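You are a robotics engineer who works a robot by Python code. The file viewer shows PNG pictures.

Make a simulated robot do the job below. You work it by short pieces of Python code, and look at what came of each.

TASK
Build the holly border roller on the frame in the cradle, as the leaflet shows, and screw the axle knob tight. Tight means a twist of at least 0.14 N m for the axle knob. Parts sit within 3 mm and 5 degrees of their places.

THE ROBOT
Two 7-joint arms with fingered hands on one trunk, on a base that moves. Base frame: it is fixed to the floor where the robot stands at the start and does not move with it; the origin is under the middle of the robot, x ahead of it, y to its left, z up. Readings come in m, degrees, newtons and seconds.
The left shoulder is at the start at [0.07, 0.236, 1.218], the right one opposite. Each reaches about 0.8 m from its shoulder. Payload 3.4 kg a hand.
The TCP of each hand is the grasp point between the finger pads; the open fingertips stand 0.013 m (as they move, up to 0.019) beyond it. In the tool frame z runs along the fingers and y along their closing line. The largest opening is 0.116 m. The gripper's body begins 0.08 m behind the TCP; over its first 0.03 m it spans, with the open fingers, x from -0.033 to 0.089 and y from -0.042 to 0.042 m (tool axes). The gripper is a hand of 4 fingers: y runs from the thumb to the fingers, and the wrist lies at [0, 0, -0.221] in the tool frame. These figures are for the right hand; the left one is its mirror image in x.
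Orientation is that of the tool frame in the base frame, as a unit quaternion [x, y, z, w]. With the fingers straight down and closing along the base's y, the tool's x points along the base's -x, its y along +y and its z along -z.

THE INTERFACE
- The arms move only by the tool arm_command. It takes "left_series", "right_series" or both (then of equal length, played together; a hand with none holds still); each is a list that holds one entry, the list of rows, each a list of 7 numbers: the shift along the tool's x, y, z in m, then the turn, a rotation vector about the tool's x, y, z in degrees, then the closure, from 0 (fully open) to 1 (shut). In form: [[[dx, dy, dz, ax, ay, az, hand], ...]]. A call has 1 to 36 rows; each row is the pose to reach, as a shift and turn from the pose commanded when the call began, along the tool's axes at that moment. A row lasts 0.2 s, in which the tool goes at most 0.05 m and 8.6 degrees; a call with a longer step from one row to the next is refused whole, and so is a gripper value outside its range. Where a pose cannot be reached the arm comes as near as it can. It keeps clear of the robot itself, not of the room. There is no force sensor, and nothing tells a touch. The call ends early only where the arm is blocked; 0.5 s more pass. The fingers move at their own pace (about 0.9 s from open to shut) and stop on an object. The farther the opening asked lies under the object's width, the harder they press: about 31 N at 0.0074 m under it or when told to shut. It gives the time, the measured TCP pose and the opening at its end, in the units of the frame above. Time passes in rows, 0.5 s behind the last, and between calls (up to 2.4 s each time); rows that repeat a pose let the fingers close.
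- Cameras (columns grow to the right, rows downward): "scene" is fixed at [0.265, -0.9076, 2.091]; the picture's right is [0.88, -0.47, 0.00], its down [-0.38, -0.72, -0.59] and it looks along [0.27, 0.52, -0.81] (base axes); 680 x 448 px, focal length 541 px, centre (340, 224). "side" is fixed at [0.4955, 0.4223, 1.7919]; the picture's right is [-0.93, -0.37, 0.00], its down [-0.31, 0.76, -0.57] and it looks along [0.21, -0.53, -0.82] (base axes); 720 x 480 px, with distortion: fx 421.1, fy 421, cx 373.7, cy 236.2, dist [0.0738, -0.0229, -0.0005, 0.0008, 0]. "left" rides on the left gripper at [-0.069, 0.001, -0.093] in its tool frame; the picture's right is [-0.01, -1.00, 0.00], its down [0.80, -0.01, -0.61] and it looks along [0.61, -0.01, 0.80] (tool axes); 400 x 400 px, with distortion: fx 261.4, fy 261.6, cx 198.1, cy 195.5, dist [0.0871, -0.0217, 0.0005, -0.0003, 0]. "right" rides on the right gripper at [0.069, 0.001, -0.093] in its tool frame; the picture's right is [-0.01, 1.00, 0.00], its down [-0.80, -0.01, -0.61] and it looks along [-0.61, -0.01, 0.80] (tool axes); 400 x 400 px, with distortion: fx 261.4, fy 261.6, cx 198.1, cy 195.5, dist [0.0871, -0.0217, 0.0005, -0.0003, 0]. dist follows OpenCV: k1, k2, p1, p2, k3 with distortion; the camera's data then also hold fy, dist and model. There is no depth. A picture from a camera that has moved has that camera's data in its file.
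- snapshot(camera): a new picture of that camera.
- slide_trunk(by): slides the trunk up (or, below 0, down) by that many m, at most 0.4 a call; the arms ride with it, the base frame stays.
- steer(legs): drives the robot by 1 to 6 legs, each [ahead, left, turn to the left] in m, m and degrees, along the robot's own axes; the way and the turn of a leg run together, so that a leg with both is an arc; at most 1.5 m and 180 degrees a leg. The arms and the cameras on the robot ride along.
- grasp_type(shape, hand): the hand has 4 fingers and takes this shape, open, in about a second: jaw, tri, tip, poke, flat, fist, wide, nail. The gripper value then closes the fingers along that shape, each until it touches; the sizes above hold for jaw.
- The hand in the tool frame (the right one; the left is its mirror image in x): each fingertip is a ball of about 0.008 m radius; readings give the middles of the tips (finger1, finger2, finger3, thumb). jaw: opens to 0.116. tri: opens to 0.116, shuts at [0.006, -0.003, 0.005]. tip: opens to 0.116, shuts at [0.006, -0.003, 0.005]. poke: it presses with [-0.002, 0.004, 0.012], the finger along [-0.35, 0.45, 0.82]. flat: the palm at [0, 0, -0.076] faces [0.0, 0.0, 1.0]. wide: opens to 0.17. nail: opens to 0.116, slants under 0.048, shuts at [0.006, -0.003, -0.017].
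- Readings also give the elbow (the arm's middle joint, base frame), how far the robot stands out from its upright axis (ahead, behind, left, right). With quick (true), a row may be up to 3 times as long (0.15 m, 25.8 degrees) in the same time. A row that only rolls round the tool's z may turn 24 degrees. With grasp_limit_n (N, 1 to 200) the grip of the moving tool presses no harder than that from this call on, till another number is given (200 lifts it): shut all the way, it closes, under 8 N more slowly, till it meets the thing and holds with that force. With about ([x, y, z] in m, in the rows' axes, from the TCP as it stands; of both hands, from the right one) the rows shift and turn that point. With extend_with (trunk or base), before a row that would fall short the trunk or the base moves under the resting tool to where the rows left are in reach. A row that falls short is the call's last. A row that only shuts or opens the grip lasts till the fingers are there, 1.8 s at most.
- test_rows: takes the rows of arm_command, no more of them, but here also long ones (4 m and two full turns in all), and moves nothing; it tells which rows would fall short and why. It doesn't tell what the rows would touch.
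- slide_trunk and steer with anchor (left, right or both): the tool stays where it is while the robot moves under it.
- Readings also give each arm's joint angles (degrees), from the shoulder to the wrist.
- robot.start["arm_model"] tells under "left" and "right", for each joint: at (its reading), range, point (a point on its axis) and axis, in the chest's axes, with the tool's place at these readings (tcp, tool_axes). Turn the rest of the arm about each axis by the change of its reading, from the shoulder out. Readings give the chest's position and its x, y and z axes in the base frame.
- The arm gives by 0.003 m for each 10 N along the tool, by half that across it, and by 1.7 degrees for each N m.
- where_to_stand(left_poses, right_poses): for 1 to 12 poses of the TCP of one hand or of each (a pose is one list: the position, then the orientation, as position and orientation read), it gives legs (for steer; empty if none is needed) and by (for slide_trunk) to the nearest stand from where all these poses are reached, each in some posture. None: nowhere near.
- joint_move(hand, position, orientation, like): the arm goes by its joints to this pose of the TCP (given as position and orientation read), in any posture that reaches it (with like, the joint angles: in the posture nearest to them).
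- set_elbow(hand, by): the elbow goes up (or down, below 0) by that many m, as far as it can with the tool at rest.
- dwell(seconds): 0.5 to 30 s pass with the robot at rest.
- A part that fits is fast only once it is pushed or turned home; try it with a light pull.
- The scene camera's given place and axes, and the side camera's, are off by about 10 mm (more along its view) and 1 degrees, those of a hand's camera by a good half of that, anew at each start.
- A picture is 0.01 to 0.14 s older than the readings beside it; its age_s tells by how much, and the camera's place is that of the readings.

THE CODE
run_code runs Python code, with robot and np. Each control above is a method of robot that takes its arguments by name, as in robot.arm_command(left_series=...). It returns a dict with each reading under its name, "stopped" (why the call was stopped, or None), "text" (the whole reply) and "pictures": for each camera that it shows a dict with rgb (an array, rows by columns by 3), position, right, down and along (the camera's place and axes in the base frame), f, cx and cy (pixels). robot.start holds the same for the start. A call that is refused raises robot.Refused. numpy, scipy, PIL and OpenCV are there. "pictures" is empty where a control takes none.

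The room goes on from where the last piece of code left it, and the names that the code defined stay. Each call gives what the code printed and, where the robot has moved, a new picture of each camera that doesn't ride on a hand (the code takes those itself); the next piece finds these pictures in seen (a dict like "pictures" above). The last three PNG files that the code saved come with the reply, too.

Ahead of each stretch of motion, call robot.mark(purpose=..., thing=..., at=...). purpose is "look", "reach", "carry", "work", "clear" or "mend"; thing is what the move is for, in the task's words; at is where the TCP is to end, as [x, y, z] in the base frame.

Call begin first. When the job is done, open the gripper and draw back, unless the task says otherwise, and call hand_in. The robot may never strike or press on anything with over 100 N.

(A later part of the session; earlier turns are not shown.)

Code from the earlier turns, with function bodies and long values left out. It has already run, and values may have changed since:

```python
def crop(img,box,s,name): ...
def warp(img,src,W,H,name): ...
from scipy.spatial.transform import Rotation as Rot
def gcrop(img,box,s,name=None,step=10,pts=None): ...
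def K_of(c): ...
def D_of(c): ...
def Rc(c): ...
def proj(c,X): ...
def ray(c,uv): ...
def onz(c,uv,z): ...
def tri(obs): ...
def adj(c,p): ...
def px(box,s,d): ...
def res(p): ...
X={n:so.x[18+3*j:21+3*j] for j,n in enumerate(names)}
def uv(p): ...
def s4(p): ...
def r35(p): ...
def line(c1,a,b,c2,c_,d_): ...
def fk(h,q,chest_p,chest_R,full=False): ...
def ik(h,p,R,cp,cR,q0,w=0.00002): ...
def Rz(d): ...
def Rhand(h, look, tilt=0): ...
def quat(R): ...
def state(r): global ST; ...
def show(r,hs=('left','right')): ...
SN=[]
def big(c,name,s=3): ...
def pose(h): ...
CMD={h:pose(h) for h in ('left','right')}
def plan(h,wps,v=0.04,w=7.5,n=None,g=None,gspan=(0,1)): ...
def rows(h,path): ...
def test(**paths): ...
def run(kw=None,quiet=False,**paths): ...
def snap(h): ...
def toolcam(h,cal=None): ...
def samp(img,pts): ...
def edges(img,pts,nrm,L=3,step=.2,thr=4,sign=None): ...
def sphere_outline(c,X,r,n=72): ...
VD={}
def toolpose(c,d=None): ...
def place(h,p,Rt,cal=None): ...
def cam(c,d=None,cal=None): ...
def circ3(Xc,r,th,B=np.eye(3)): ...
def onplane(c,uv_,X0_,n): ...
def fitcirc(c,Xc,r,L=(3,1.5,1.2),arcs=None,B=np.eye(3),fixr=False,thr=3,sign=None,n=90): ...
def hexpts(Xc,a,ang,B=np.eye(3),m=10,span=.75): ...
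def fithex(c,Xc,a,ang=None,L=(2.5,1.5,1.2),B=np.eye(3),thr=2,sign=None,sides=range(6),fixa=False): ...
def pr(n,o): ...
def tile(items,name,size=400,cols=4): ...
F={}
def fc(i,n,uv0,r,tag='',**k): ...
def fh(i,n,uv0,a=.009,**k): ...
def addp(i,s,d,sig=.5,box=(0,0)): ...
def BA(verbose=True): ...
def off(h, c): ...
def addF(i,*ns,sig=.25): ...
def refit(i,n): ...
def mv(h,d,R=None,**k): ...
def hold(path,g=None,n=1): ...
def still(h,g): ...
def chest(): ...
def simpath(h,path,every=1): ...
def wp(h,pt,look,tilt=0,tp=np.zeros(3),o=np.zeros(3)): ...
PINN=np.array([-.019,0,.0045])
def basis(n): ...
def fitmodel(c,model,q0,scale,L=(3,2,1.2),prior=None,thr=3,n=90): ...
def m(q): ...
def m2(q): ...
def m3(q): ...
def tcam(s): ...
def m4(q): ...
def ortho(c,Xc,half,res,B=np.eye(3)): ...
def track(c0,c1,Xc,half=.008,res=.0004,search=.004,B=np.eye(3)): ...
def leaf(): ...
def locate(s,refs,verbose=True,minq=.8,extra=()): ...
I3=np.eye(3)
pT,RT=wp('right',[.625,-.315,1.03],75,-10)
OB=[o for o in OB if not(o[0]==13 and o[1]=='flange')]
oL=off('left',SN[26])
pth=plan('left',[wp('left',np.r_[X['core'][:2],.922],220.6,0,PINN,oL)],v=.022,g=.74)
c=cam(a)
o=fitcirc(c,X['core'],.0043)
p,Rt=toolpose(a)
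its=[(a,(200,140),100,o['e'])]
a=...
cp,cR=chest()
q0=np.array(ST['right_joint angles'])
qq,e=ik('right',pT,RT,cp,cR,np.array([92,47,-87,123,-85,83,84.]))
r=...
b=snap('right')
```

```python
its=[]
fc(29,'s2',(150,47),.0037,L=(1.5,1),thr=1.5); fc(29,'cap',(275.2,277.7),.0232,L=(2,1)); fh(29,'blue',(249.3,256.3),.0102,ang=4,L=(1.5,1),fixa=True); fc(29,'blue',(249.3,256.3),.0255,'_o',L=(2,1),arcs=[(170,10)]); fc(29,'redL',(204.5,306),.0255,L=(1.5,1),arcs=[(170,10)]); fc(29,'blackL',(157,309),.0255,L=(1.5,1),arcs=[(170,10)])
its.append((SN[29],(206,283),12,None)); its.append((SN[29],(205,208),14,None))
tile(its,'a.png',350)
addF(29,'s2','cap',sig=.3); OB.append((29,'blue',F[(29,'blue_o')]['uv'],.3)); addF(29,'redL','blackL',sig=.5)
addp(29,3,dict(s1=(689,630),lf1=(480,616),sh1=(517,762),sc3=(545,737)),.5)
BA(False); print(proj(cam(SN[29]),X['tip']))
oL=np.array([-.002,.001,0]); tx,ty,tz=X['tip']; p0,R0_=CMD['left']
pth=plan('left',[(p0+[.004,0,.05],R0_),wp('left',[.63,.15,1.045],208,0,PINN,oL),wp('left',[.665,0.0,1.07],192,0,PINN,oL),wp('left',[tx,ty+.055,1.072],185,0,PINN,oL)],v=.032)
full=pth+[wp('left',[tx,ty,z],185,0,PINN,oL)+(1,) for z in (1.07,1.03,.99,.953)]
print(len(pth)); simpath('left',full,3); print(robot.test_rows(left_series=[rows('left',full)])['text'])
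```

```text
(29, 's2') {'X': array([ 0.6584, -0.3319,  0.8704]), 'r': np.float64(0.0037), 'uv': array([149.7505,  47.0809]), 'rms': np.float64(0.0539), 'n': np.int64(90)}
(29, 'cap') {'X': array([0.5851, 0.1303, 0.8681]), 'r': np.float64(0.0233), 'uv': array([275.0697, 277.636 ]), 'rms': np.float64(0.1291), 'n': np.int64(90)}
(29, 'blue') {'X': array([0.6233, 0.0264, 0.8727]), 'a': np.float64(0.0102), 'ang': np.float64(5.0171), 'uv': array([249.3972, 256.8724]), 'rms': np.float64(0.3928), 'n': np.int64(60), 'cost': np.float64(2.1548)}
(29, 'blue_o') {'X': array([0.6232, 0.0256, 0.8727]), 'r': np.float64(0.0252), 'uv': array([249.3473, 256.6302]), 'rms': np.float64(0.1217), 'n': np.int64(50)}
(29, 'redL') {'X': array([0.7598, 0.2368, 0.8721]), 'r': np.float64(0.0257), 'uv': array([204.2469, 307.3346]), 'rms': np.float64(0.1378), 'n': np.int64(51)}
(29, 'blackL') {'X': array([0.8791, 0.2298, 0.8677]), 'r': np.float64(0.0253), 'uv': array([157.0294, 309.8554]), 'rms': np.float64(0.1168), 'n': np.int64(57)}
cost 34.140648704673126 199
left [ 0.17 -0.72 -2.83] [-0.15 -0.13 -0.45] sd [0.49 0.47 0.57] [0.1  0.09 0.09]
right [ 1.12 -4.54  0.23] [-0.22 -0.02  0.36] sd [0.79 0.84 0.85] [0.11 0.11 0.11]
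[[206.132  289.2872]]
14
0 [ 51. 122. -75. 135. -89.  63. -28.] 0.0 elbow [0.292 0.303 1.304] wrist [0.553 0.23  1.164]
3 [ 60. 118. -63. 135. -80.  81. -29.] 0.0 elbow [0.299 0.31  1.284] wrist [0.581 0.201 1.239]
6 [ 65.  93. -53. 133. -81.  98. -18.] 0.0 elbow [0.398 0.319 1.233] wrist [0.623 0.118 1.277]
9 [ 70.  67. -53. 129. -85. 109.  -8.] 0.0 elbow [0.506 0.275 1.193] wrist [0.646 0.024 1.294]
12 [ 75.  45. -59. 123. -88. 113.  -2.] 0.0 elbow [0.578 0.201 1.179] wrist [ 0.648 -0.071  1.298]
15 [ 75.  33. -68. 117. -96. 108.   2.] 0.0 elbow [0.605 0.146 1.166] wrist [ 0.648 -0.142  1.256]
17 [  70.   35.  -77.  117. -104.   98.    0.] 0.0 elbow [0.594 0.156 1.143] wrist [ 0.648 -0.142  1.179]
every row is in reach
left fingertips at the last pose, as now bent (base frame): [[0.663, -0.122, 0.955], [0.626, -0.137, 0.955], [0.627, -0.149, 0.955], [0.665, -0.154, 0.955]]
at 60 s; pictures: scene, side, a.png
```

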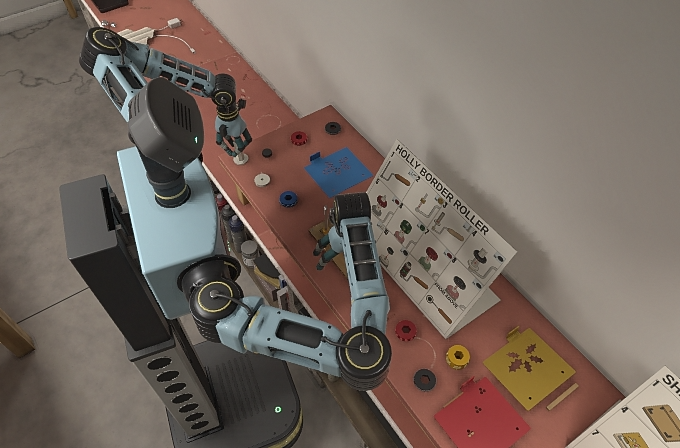

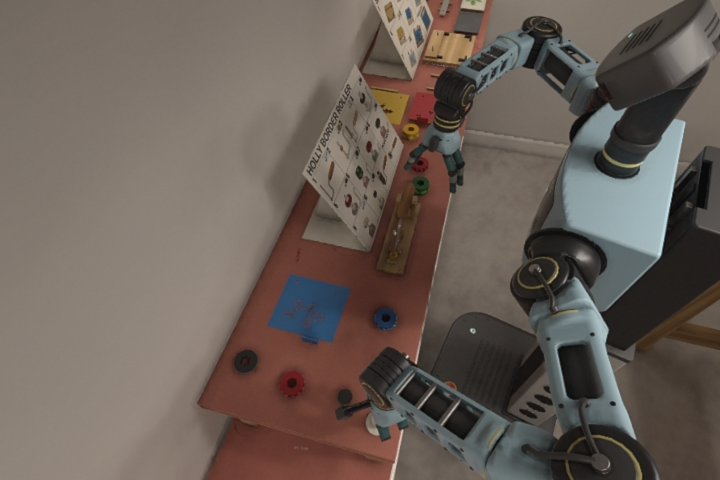

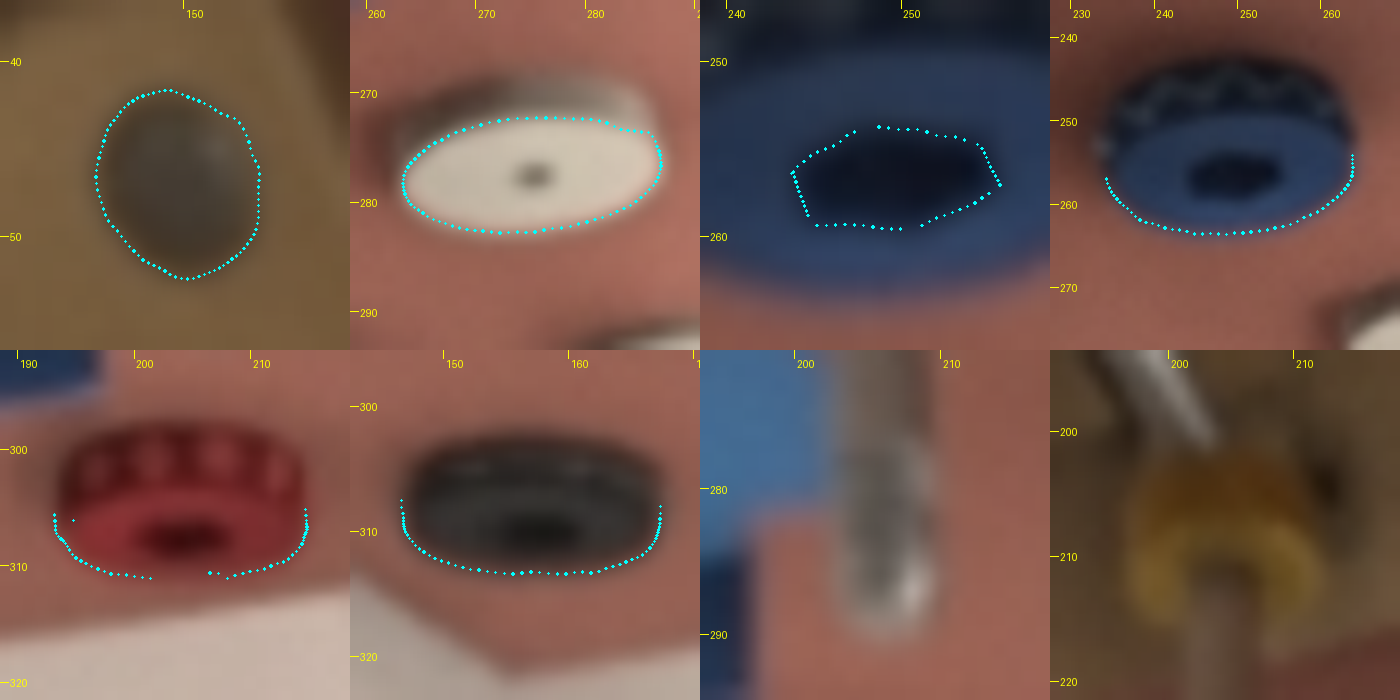

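```python
OB.append((29,'tip',np.array([206.3,289.4]),.4))
robot.mark(purpose='carry',thing='hex core',at=[0.646,-0.141,0.958])
r=run(left=pth); print(r['left_fingertips']); a=snap('left'); b=snap('right'); print(a['id'],b['id']); big(a,'a.png',3); big(b,'b.png',3)
```

```text
left rows 14 err mm [-3.5  1.5  2.7] deg [-0.12  0.22  0.39]
t 63.6 stopped None base [0.2583, -0.1786, -6.5] chest [0.2597, -0.1789, 1.2225]
left [0.6443, -0.0857, 1.0792] [-0.047, 0.999, -0.001, -0.002] 0.011 [87.6, 47.0, -72.2, 123.2, -82.4, 104.2, -1.2] elbow [0.5822, 0.2018, 1.2203]
[[-0.0187, 0.0173, 0.0036], [0.0192, 0.0064, 0.0036], [0.0194, -0.0064, 0.0034], [-0.019, -0.0152, 0.0037]]
30 31
at 64 s; pictures: scene, side, a.png, b.png
```

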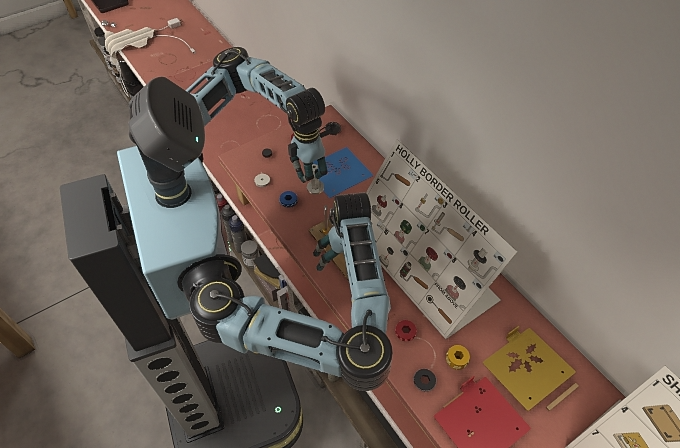

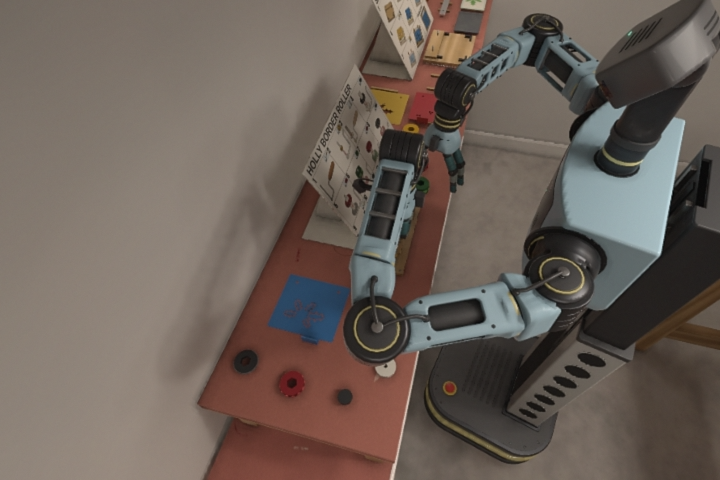

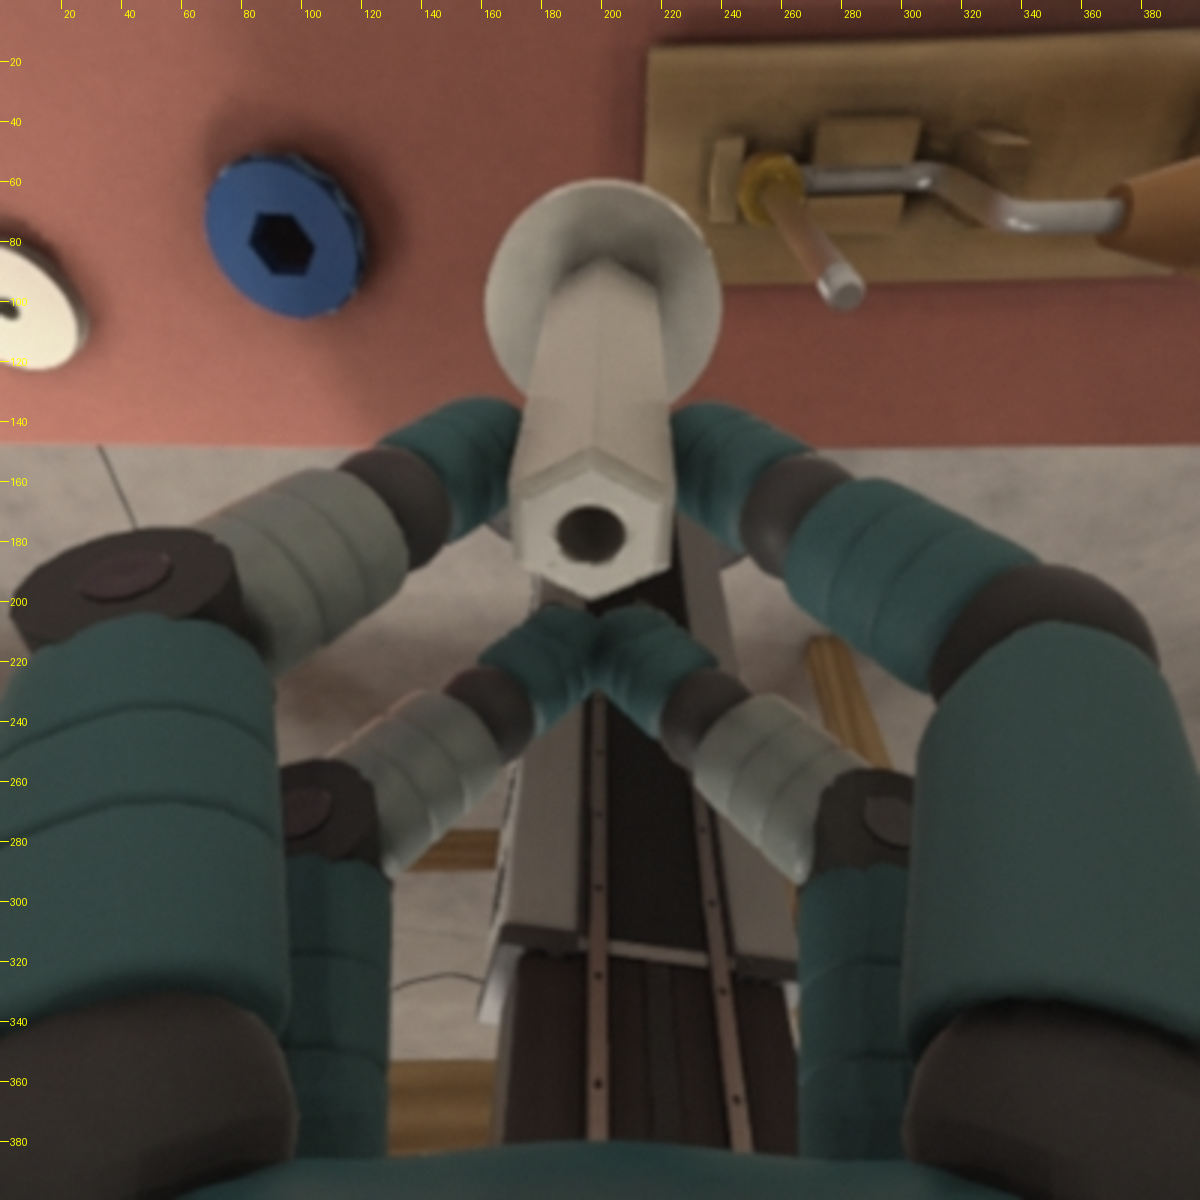

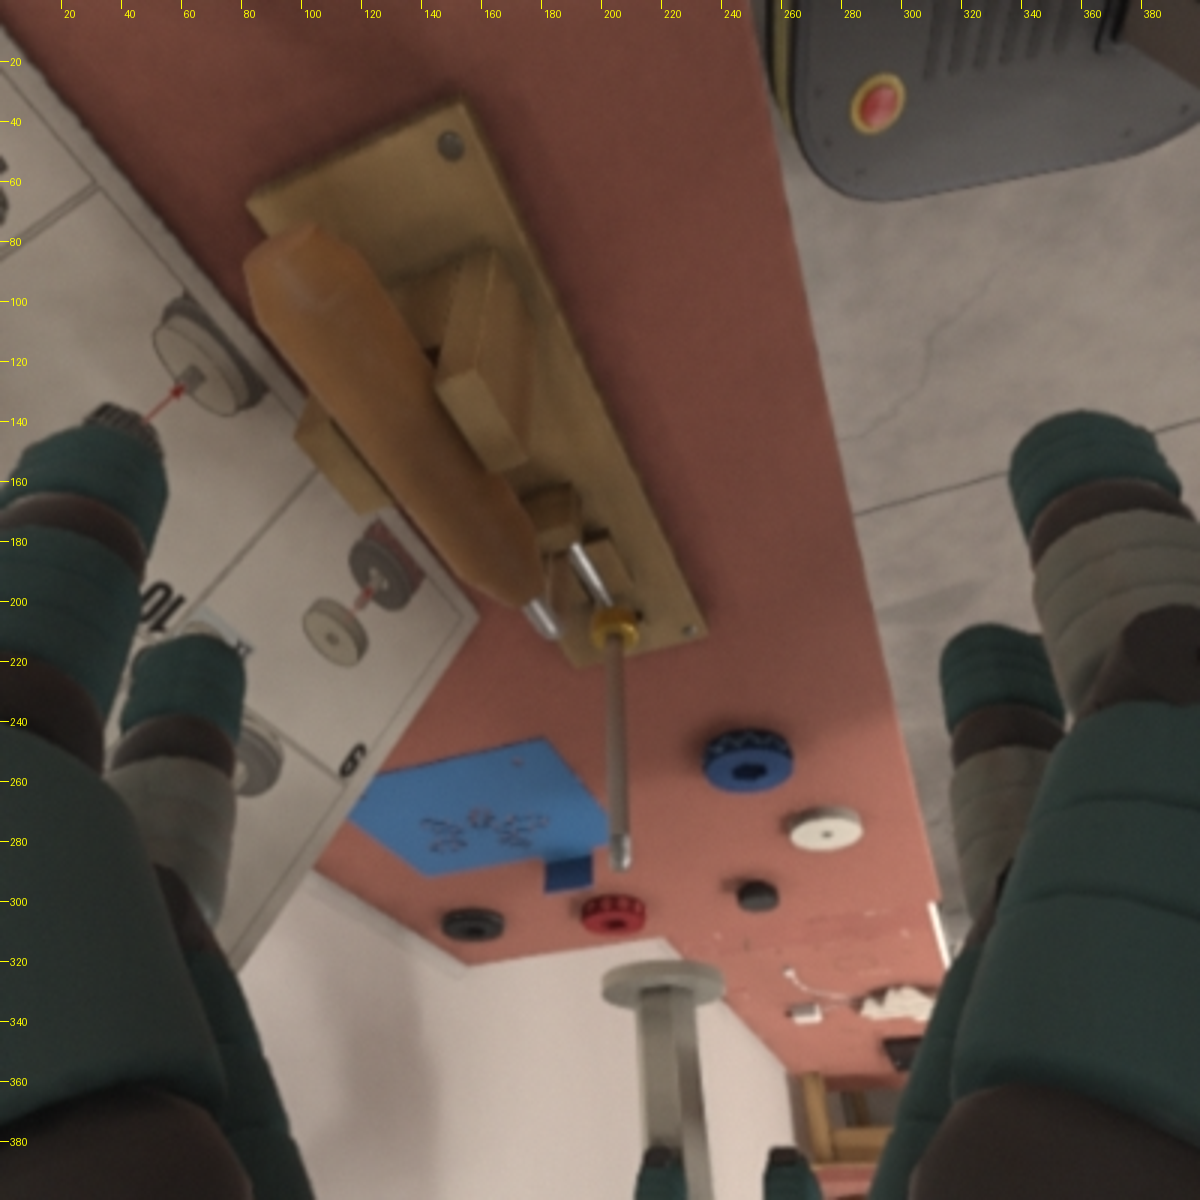

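```python
its=[]
fc(30,'tip',(281,97.3),.0031,L=(1.5,1),thr=1.5); fh(30,'blue',(93.5,81),.0102,ang=4); addF(30,'tip',sig=.35); addF(30,'blue')
BA(False); print(X['tip'],X['collar'])
def axis_of(q): return Rot.from_rotvec([q[0],q[1],0]).apply([0,0,-1.])   # tool frame, pointing up
def mcore(q,rb=.00428,rf=.02305):
    n=axis_of(q[3:5]); B=basis(n); return [(q[:3],rb,B,None),(q[:3]-n*.0756,rf,B,[(315,225)])]
res_={}
for i in (27,28,30):
    q0=[-.0179,-.0011,-.0145,0,0] if i==27 else [-.018,.0011,-.0145,.03,0]
    q,sd_,e,rm=fitmodel(tcam(SN[i]),mcore,q0,[1e-3]*3+[.02]*2,L=(4,2,1.2)); print(i,q[:3],np.degrees(q[3:]),sd_[:3]*1e3,np.degrees(sd_[3:]),rm); res_[i]=q
its.append((SN[30],(200,130),80,e)); tile(its,'a.png',500)
p,Rt=toolpose(SN[27]); print('standing axis',Rt@axis_of(res_[27][3:]))
p,Rt=toolpose(SN[30]); n=axis_of(q[3:]); CB=q[:3]-n*.0805; CN=n; print('bottom',p+Rt@CB,'axis',Rt@n)
```

```text
(30, 'tip') {'X': array([ 0.6637, -0.1394,  0.9931]), 'r': np.float64(0.0029), 'uv': array([281.6385,  98.5687]), 'rms': np.float64(0.1527), 'n': np.int64(59)}
(30, 'blue') {'X': array([0.6243, 0.0252, 0.8726]), 'a': np.float64(0.01), 'ang': np.float64(4.8174), 'uv': array([93.5652, 81.2982]), 'rms': np.float64(0.0344), 'n': np.int64(60), 'cost': np.float64(0.0689)}
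cost 35.24019632226871 205
left [ 0.38 -0.8  -2.93] [-0.16 -0.17 -0.44] sd [0.45 0.41 0.55] [0.09 0.08 0.08]
right [ 1.26 -4.44  0.12] [-0.2  -0.05  0.37] sd [0.72 0.82 0.84] [0.11 0.11 0.1 ]
[ 0.6644 -0.1394  0.9934] [ 0.6649 -0.1393  0.8806]
27 [-0.0181 -0.0013 -0.0147] [ 0.0599 -0.2274] [0.1067 0.0234 0.1639] [0.0295 0.0647] 0.12400075874611557
28 [-0.0179  0.0011 -0.0155] [ 1.5412 -0.3941] [0.1021 0.0254 0.1572] [0.0295 0.0602] 0.08393396155064207
30 [-0.0181  0.0007 -0.0156] [ 1.0973 -1.082 ] [0.1576 0.0241 0.2501] [0.0426 0.0981] 0.15708985400525807
standing axis [-0.0001 -0.0003  1.    ]
bottom [ 0.6638 -0.0853  1.0135] axis [-0.0175  0.0197  0.9997]
at 64 s; pictures: a.png
```

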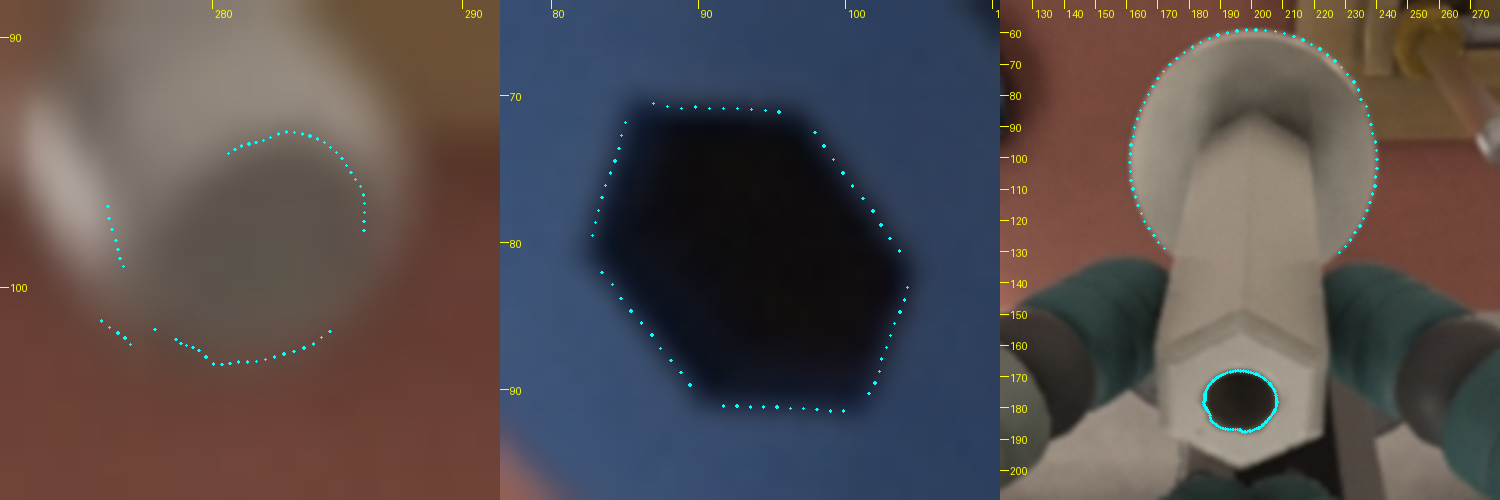

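```python
def align_to(h,s,pt_tool,n_tool,target,yaw=0,up=(0,0,1)):
    """commanded pose that puts the tool point on target with the tool axis n upright, from picture s"""
    p,Rt=toolpose(s); n=Rt@n_tool; ax=np.cross(n,up); dR=Rz(yaw)@Rot.from_rotvec(ax/max(np.linalg.norm(ax),1e-9)*np.arcsin(np.linalg.norm(ax))).as_matrix()
    pn=np.array(target)-dR@Rt@pt_tool
    return (s['cmd'][0]+(pn-p),dR@s['cmd'][1])
tip30=onz(cam(SN[30]),[F[(30,'tip')]['uv']],X['tip'][2])[0]; print(tip30)
tg_=align_to('left',SN[30],CB,CN,tip30+[0,0,.005])
mid=(tg_[0]+[0,.012,.008],tg_[1])
r=run(left=plan('left',[mid,tg_],v=.02)); a=snap('left'); b=snap('right'); print(a['id'],b['id'])
big(a,'a.png',3); tile([(b,(206,305),50,None)],'b.png',1000)
```

```text
[ 0.6643 -0.1394  0.9934]
left rows 4 err mm [-1.7 -0.1  0.1] deg [ 0.2  -0.03  0.04]
t 64.9 stopped None base [0.2583, -0.1786, -6.5] chest [0.2623, -0.1813, 1.2223]
left [0.6477, -0.1427, 1.0618] [-0.044, 0.999, 0.012, -0.008] 0.011 [90.8, 34.8, -79.0, 115.5, -83.7, 101.3, 3.1] elbow [0.6096, 0.1518, 1.2315]
32 33
at 65 s; pictures: scene, side, a.png, b.png
```

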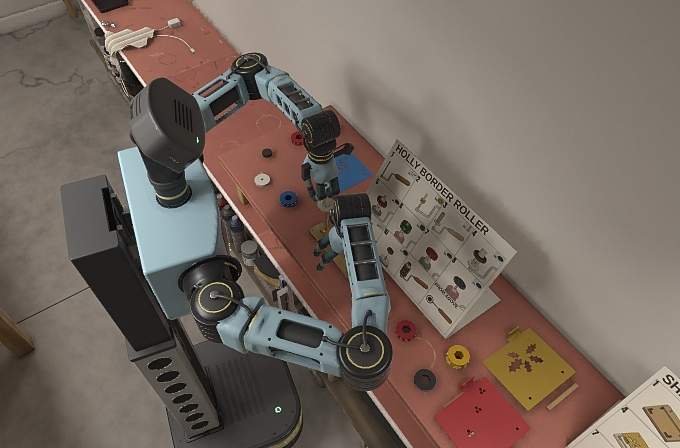

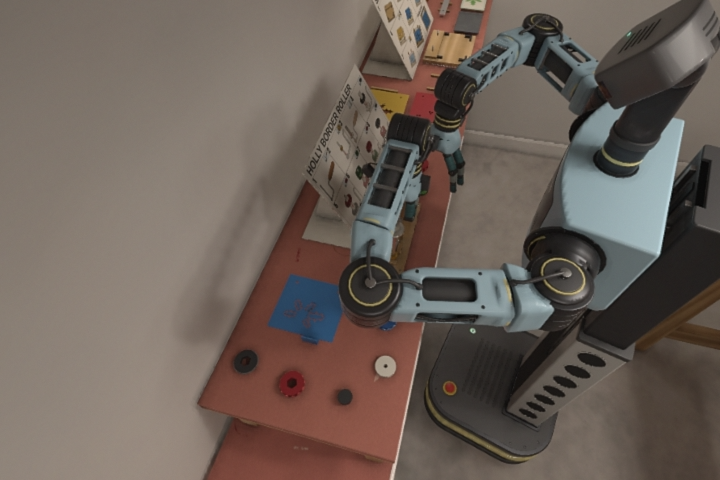

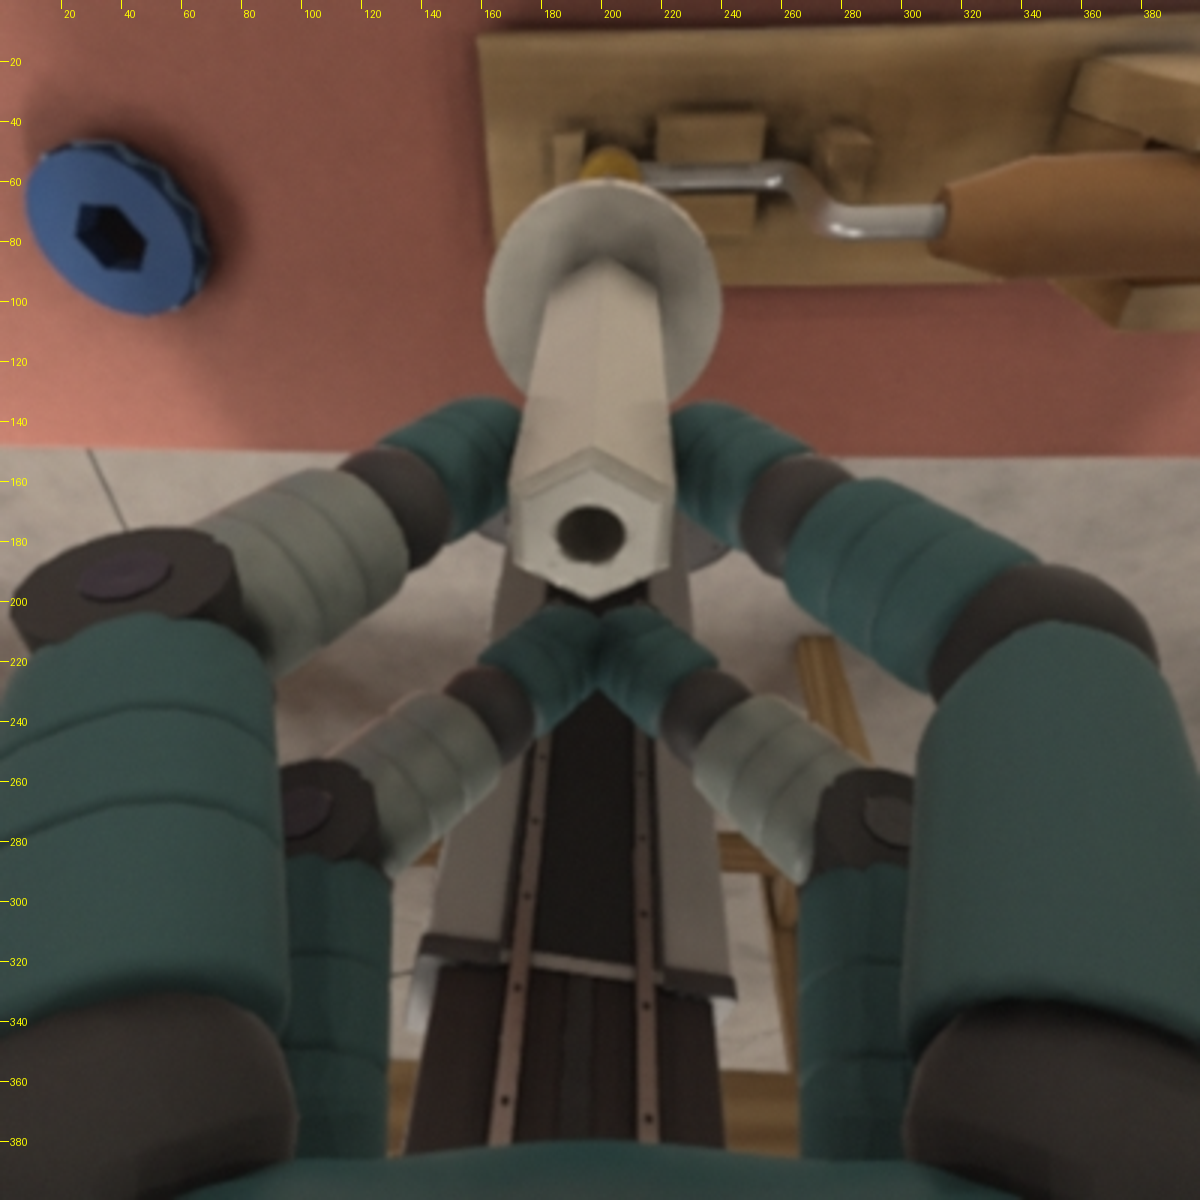

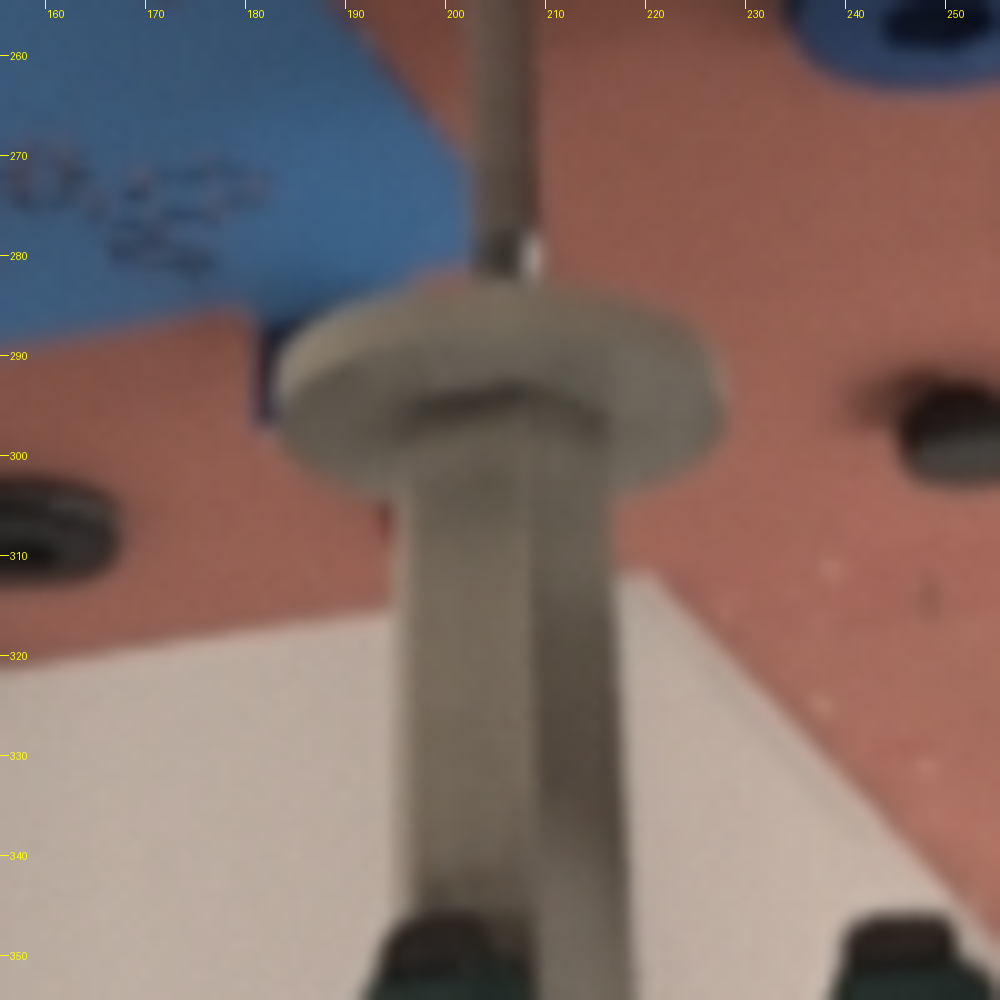

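```python
c=cam(SN[30])
REF30=[(SN[30],onz(c,[u],z)[0],hf,I3) for u,z,hf in [((93.5,81.3),.8726,.012),((216,16),.8704,.005),((238,46),.8805,.004),((247,46),.8805,.004),((273,40),.8805,.004),((306,40),.8805,.004),((300,76),.8805,.004),((374,71),.935,.007)]]
locate(a,REF30); p,Rt=toolpose(a)
q,sd_,e,rm=fitmodel(tcam(a),mcore,res_[30],[1e-3]*3+[.02]*2,L=(2,1.2)); n=axis_of(q[3:]); CB=q[:3]-n*.0805; CN=n
print('left cam: bottom-tip',(p+Rt@CB-tip30)*1e3,'axis',Rt@n)
c=cam(SN[29]); L0,LB=leaf()
REF29=[(SN[29],X[n],hf,I3) for n,hf in [('s2',.006),('s1',.005),('blue',.02),('sh1',.012),('cap',.028),('lf1',.008)]]+[(SN[29],onplane(c,[u],L0,LB[:,2])[0],.01,LB) for u in [(60,128),(111,211),(117,253),(31,61),(126,192)]]
locate(b,REF29); c=cam(b)
q2,sd_,e,rm=fitmodel(c,lambda q:[(q[:3],.02305,I3,[(175,235),(305,5)]),(q[:3]-[0,0,.005],.02305,I3,[(5,175)])],np.r_[tip30[:2],1.003],[1e-3]*3,thr=2); print('right cam flange top',q2,sd_*1e3,rm)
tipr=onz(cam(SN[29]),[(206.2,289.4)],X['tip'][2])[0]; print(tipr)
lat=np.cross([0,0,1],ray(c,[(206,290)])[0]); lat/=np.linalg.norm(lat); print('lateral dir',lat,'offset mm',(q2-tipr)@lat*1e3)
tile([(b,(206,295),30,np.vstack([e,proj(c,[tipr,tipr-[0,0,.02]])]))],'b.png',800)
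```

```text
locate 8 of 8 [0.93 0.15 1.69] [-0.02 -0.03  0.01] res [[0.91, 0.02], [-0.24, -0.02], [-0.53, -0.85], [-0.29, -0.28], [-0.01, 0.03], [-0.06, 0.15], [0.21, 0.14], [0.67, 0.15]]
left cam: bottom-tip [ 2.3474 -0.5192  4.507 ] axis [-0.0062 -0.0045  1.    ]
locate 9 of 11 [-0.97 -1.25 -0.87] [-0.01  0.03  0.  ] res [[0.04, 0.09], [0.06, -0.04], [0.09, 0.12], [-0.01, -0.03], [-0.02, -0.07], [-0.04, -0.11], [0.11, -0.04], [-0.05, -0.01], [-0.07, -0.02]]
right cam flange top [ 0.6662 -0.1374  0.9999] [0.2451 0.8656 0.356 ] 0.16738448622701974
[ 0.6645 -0.1397  0.9934]
lateral dir [-0.9717  0.2364  0.    ] offset mm -1.0855679247258405
at 65 s; pictures: b.png
```

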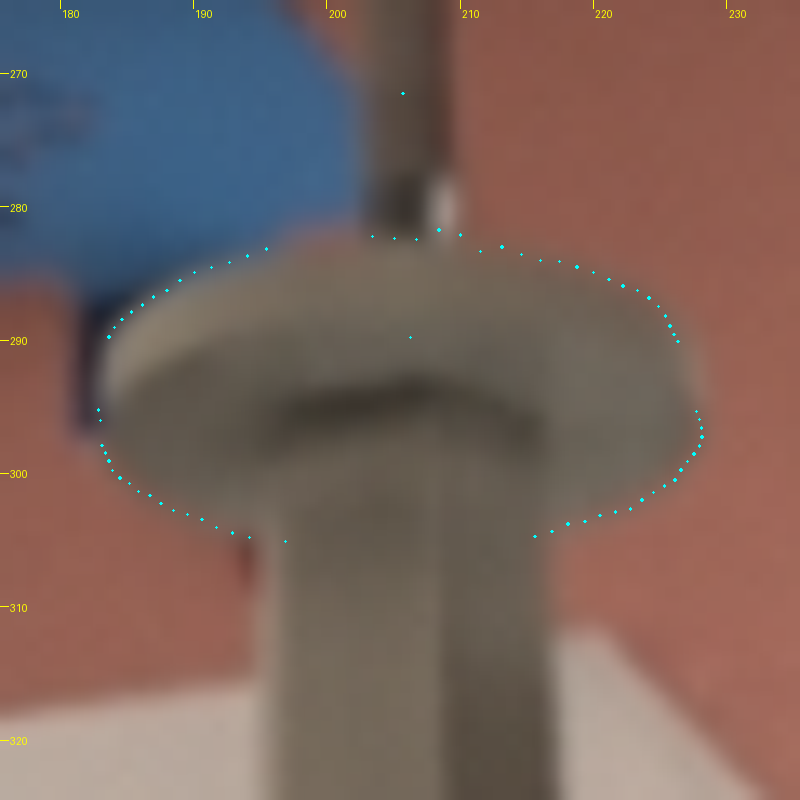

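```python
p0,R0_=CMD['left']; c_=np.array([-.0012,.0002,0])
pth=[(p0+c_+[0,0,-z],R0_,1.) for z in (0,.001,.003,.0055,.008,.011,.014)]
r=run(left=pth); print(r['left_fingertips']); a=snap('left'); b=snap('right')
q,sd_,e,rm=fitmodel(tcam(a),mcore,q,[1e-3]*3+[.02]*2,L=(4,2,1.2)); print(q[:3],np.degrees(q[3:]),rm)
c=cam(b); VD[b['id']]=VD[33]
q2,sd_,e2,rm=fitmodel(cam(b),lambda q:[(q[:3],.02305,I3,[(175,235),(305,5)]),(q[:3]-[0,0,.005],.02305,I3,[(5,175)])],np.r_[tipr[:2],.9865],[1e-3]*3,thr=2); print('right cam flange top',q2,(q2-tipr)@lat*1e3,rm)
tile([(a,(200,130),90,e),(b,(206,285),45,e2)],'a.png',700)
```

```text
left rows 7 err mm [-2.   0.3  0.7] deg [ 0.09 -0.03  0.04]
t 66.7 stopped None base [0.2583, -0.1786, -6.5] chest [0.2623, -0.1812, 1.2223]
left [0.6462, -0.1421, 1.0484] [-0.044, 0.999, 0.011, -0.008] 0.011 [89.4, 35.2, -80.1, 116.5, -85.5, 99.9, 3.3] elbow [0.6067, 0.1541, 1.2238]
[[-0.0187, 0.0173, 0.0036], [0.0192, 0.0064, 0.0036], [0.0194, -0.0064, 0.0034], [-0.019, -0.0152, 0.0037]]
[-0.0178  0.0007 -0.0153] [ 0.9799 -1.4857] 0.15800676957247625
right cam flange top [ 0.6647 -0.1387  0.9867] 0.03353248122749528 0.10828068887331699
at 67 s; pictures: scene, side, a.png
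```

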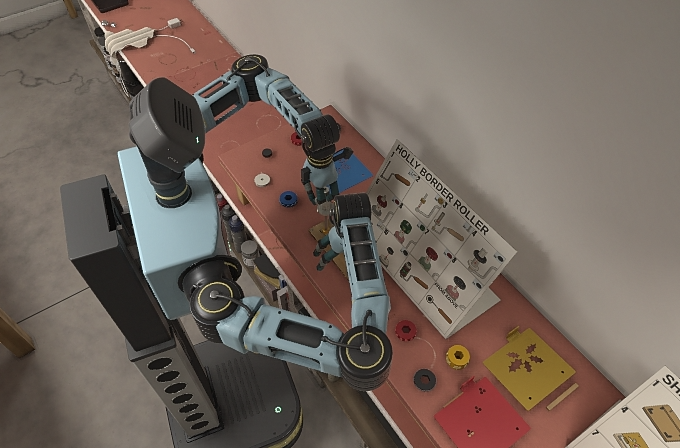

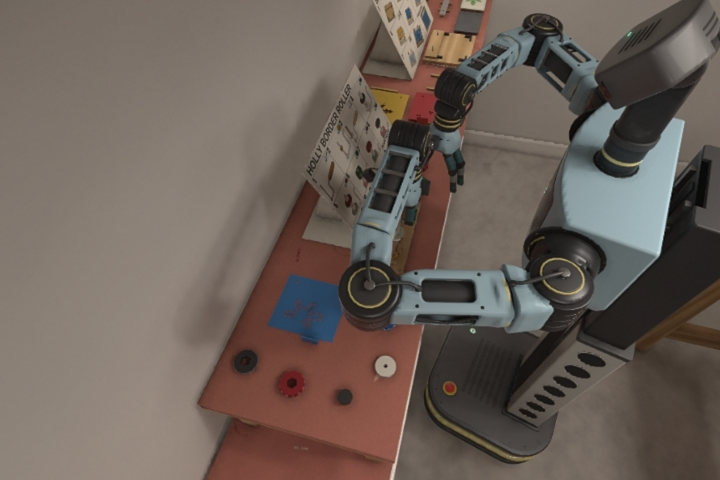

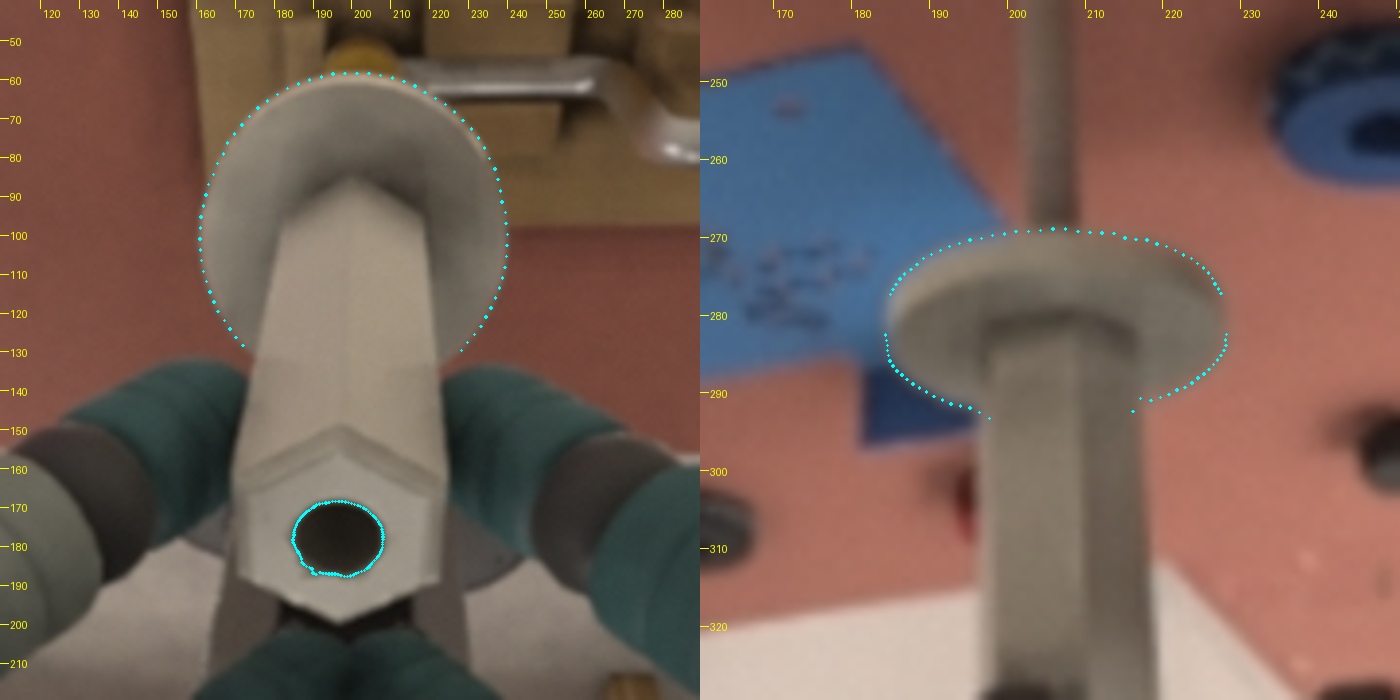

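```python
p0,R0_=CMD['left']
pth=[(p0+[0,0,-z],R0_,1.) for z in (.005,.014,.026,.038,.05,.062,.074,.083,.0885,.0912)]
r=run(left=pth); print(r['left_fingertips']); a=snap('left'); b=snap('right'); print(a['id'],b['id'])
q,sd_,e,rm=fitmodel(tcam(a),mcore,q,[1e-3]*3+[.02]*2,L=(4,2,1.2)); print(q[:3],np.degrees(q[3:]),rm)
locate(b,REF29)
q2,sd_,e2,rm=fitmodel(cam(b),lambda q:[(q[:3],.02305,I3,[(180,235),(305,5)]),(q[:3]-[0,0,.005],.02305,I3,[(5,110)])],np.r_[tipr[:2],.896],[1e-3]*3,thr=2,prior=lambda q:(q[:2]-tipr[:2])/.001); print('right cam flange top',q2,rm)
big(a,'a.png',2.5); tile([(b,(206,245),60,e2)],'b.png',1000)
```

```text
left rows 10 err mm [-2.   1.7  2.3] deg [0.09 0.08 0.04]
t 69.0 stopped None base [0.2583, -0.1786, -6.5] chest [0.2613, -0.1808, 1.2158]
left [0.6462, -0.1407, 0.9588] [-0.044, 0.999, 0.011, -0.009] 0.0116 [82.7, 36.2, -89.2, 116.9, -95.9, 90.8, 2.4] elbow [0.6033, 0.1575, 1.1873]
[[-0.0184, 0.0163, 0.0048], [0.0192, 0.0064, 0.0036], [0.0194, -0.0064, 0.0034], [-0.019, -0.0152, 0.0037]]
36 37
[-0.0186  0.0008 -0.0168] [ 1.2865 -1.4148] 0.17661411147551478
locate 10 of 11 [-1.01 -1.18 -0.81] [-0.    0.04  0.01] res [[0.01, 0.06], [0.01, -0.04], [-0.1, 0.05], [0.18, 0.05], [0.08, -0.21], [-0.02, -0.0], [-0.12, -0.1], [0.02, 0.03], [0.02, -0.03], [0.04, -0.0]]
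right cam flange top [ 0.6639 -0.1396  0.898 ] 0.08107046818915513
at 69 s; pictures: scene, side, a.png, b.png
```

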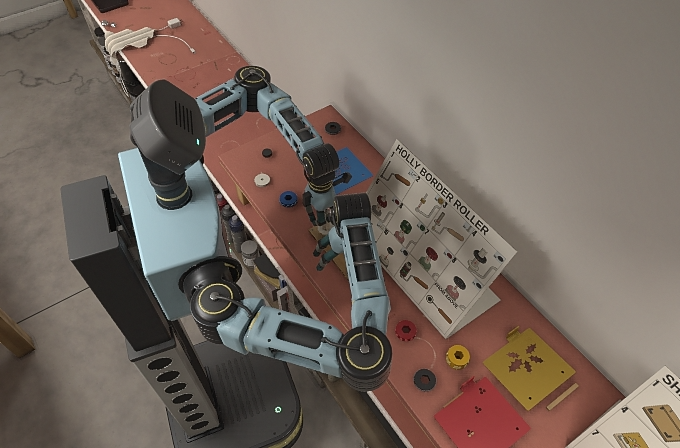

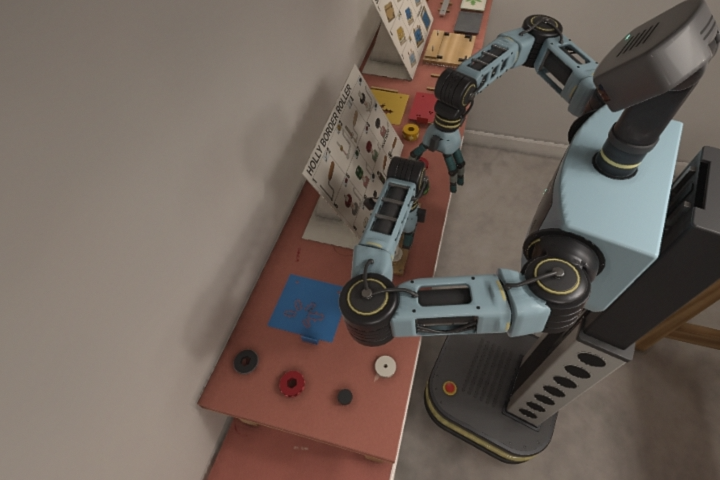

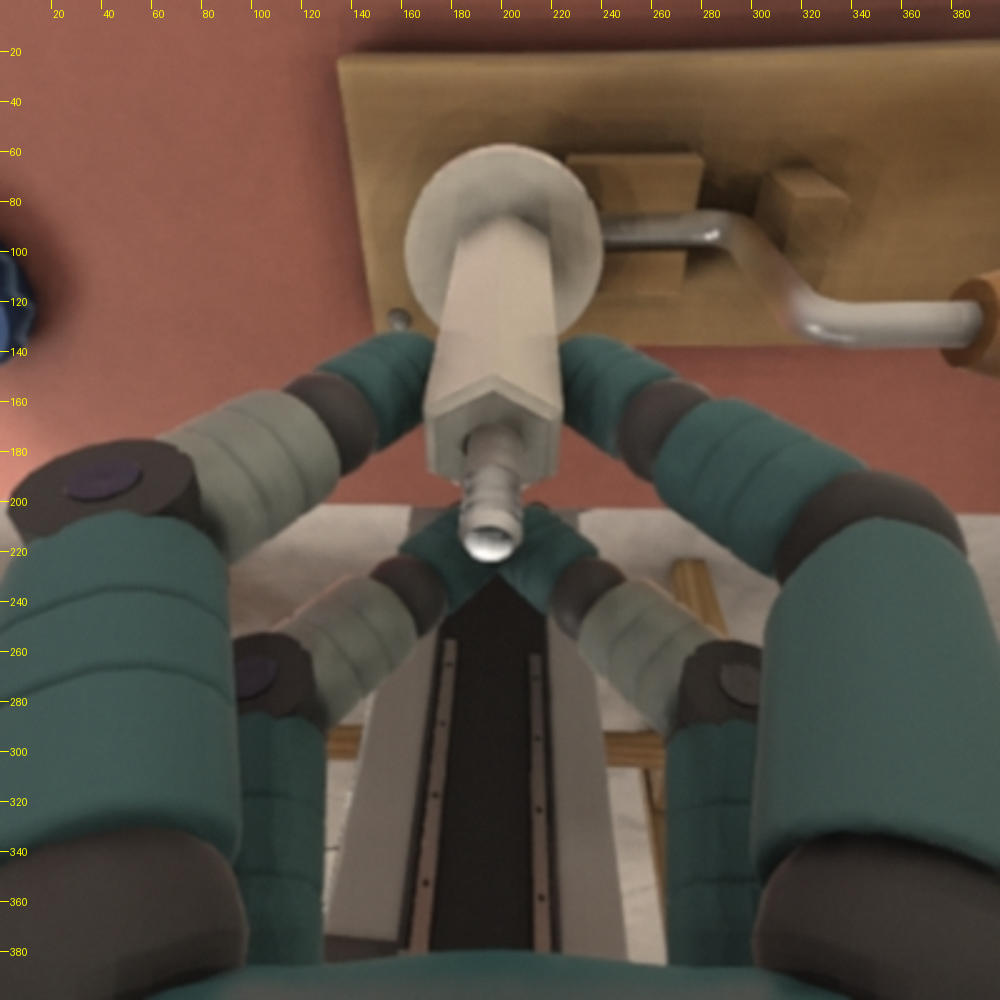

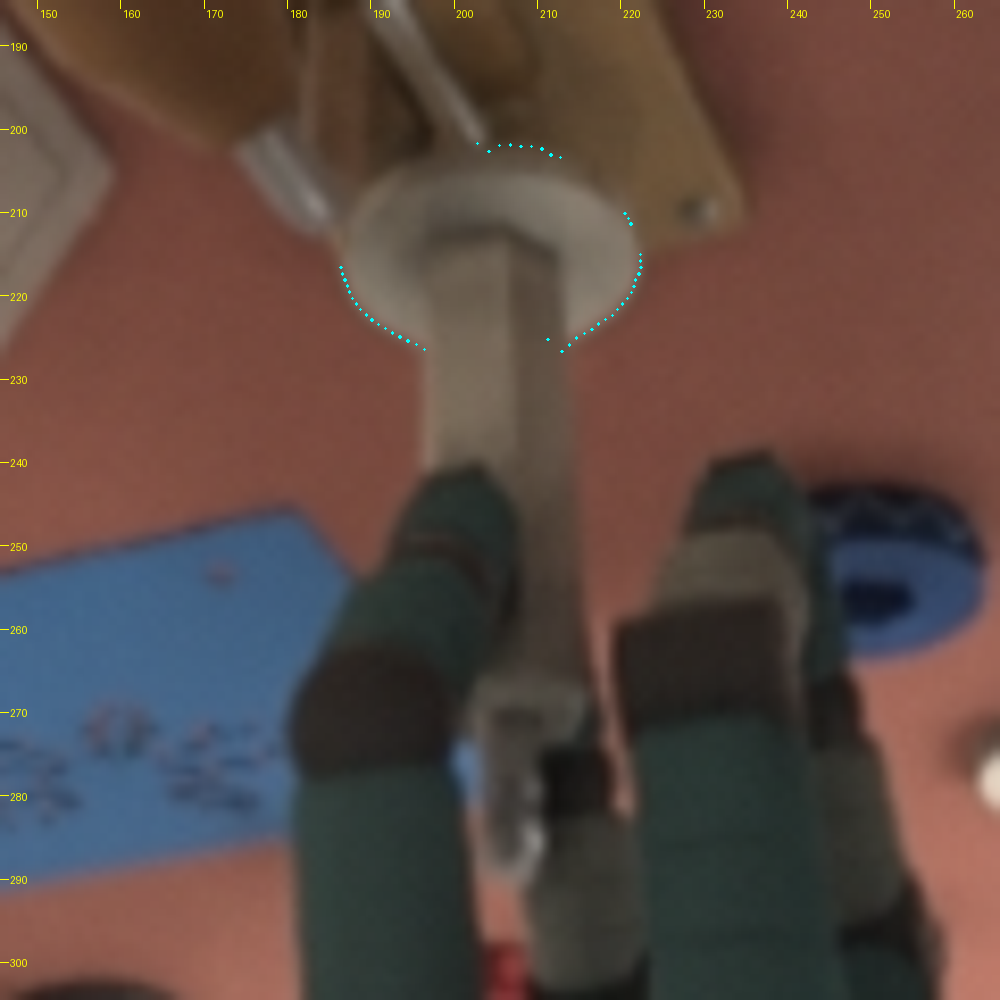

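```python
robot.mark(purpose='clear',thing='hex core',at=[0.646,-0.141,0.958])
r=run(left=still('left',.66)); a=snap('left'); b=snap('right'); print(a['id'],b['id'])
locate(b,REF29)
q2,sd_,e2,rm=fitmodel(cam(b),lambda q:[(q[:3],.02305,I3,[(180,235),(305,5)]),(q[:3]-[0,0,.005],.02305,I3,[(5,110)])],np.r_[tipr[:2],.897],[1e-3]*3,thr=2,prior=lambda q:(q[:2]-tipr[:2])/.001); print('right cam flange top',q2,rm)
big(a,'a.png',2.5)
tile([(SN[7],(235,380),60,None),(SN[6],(345,120),60,None),(SN[29],(150,300),60,None)],'b.png',600)
```

```text
left rows 1 err mm [-1.8  1.9  2.3] deg [ 0.09 -0.03  0.04]
t 70.2 stopped None base [0.2583, -0.1786, -6.5] chest [0.2612, -0.1807, 1.2158]
left [0.6464, -0.1405, 0.9588] [-0.044, 0.999, 0.011, -0.008] 0.0404 [82.7, 36.2, -89.2, 117.0, -96.0, 90.8, 2.4] elbow [0.6033, 0.1575, 1.1873]
38 39
locate 10 of 11 [-1.   -1.14 -0.83] [-0.    0.03  0.01] res [[-0.02, 0.09], [0.02, -0.06], [-0.05, 0.09], [0.15, 0.05], [0.03, -0.18], [-0.03, 0.0], [-0.06, -0.06], [0.01, 0.03], [0.04, -0.08], [0.03, -0.02]]
right cam flange top [ 0.6638 -0.1396  0.8967] 0.0819642874238486
at 70 s; pictures: scene, side, a.png, b.png
```

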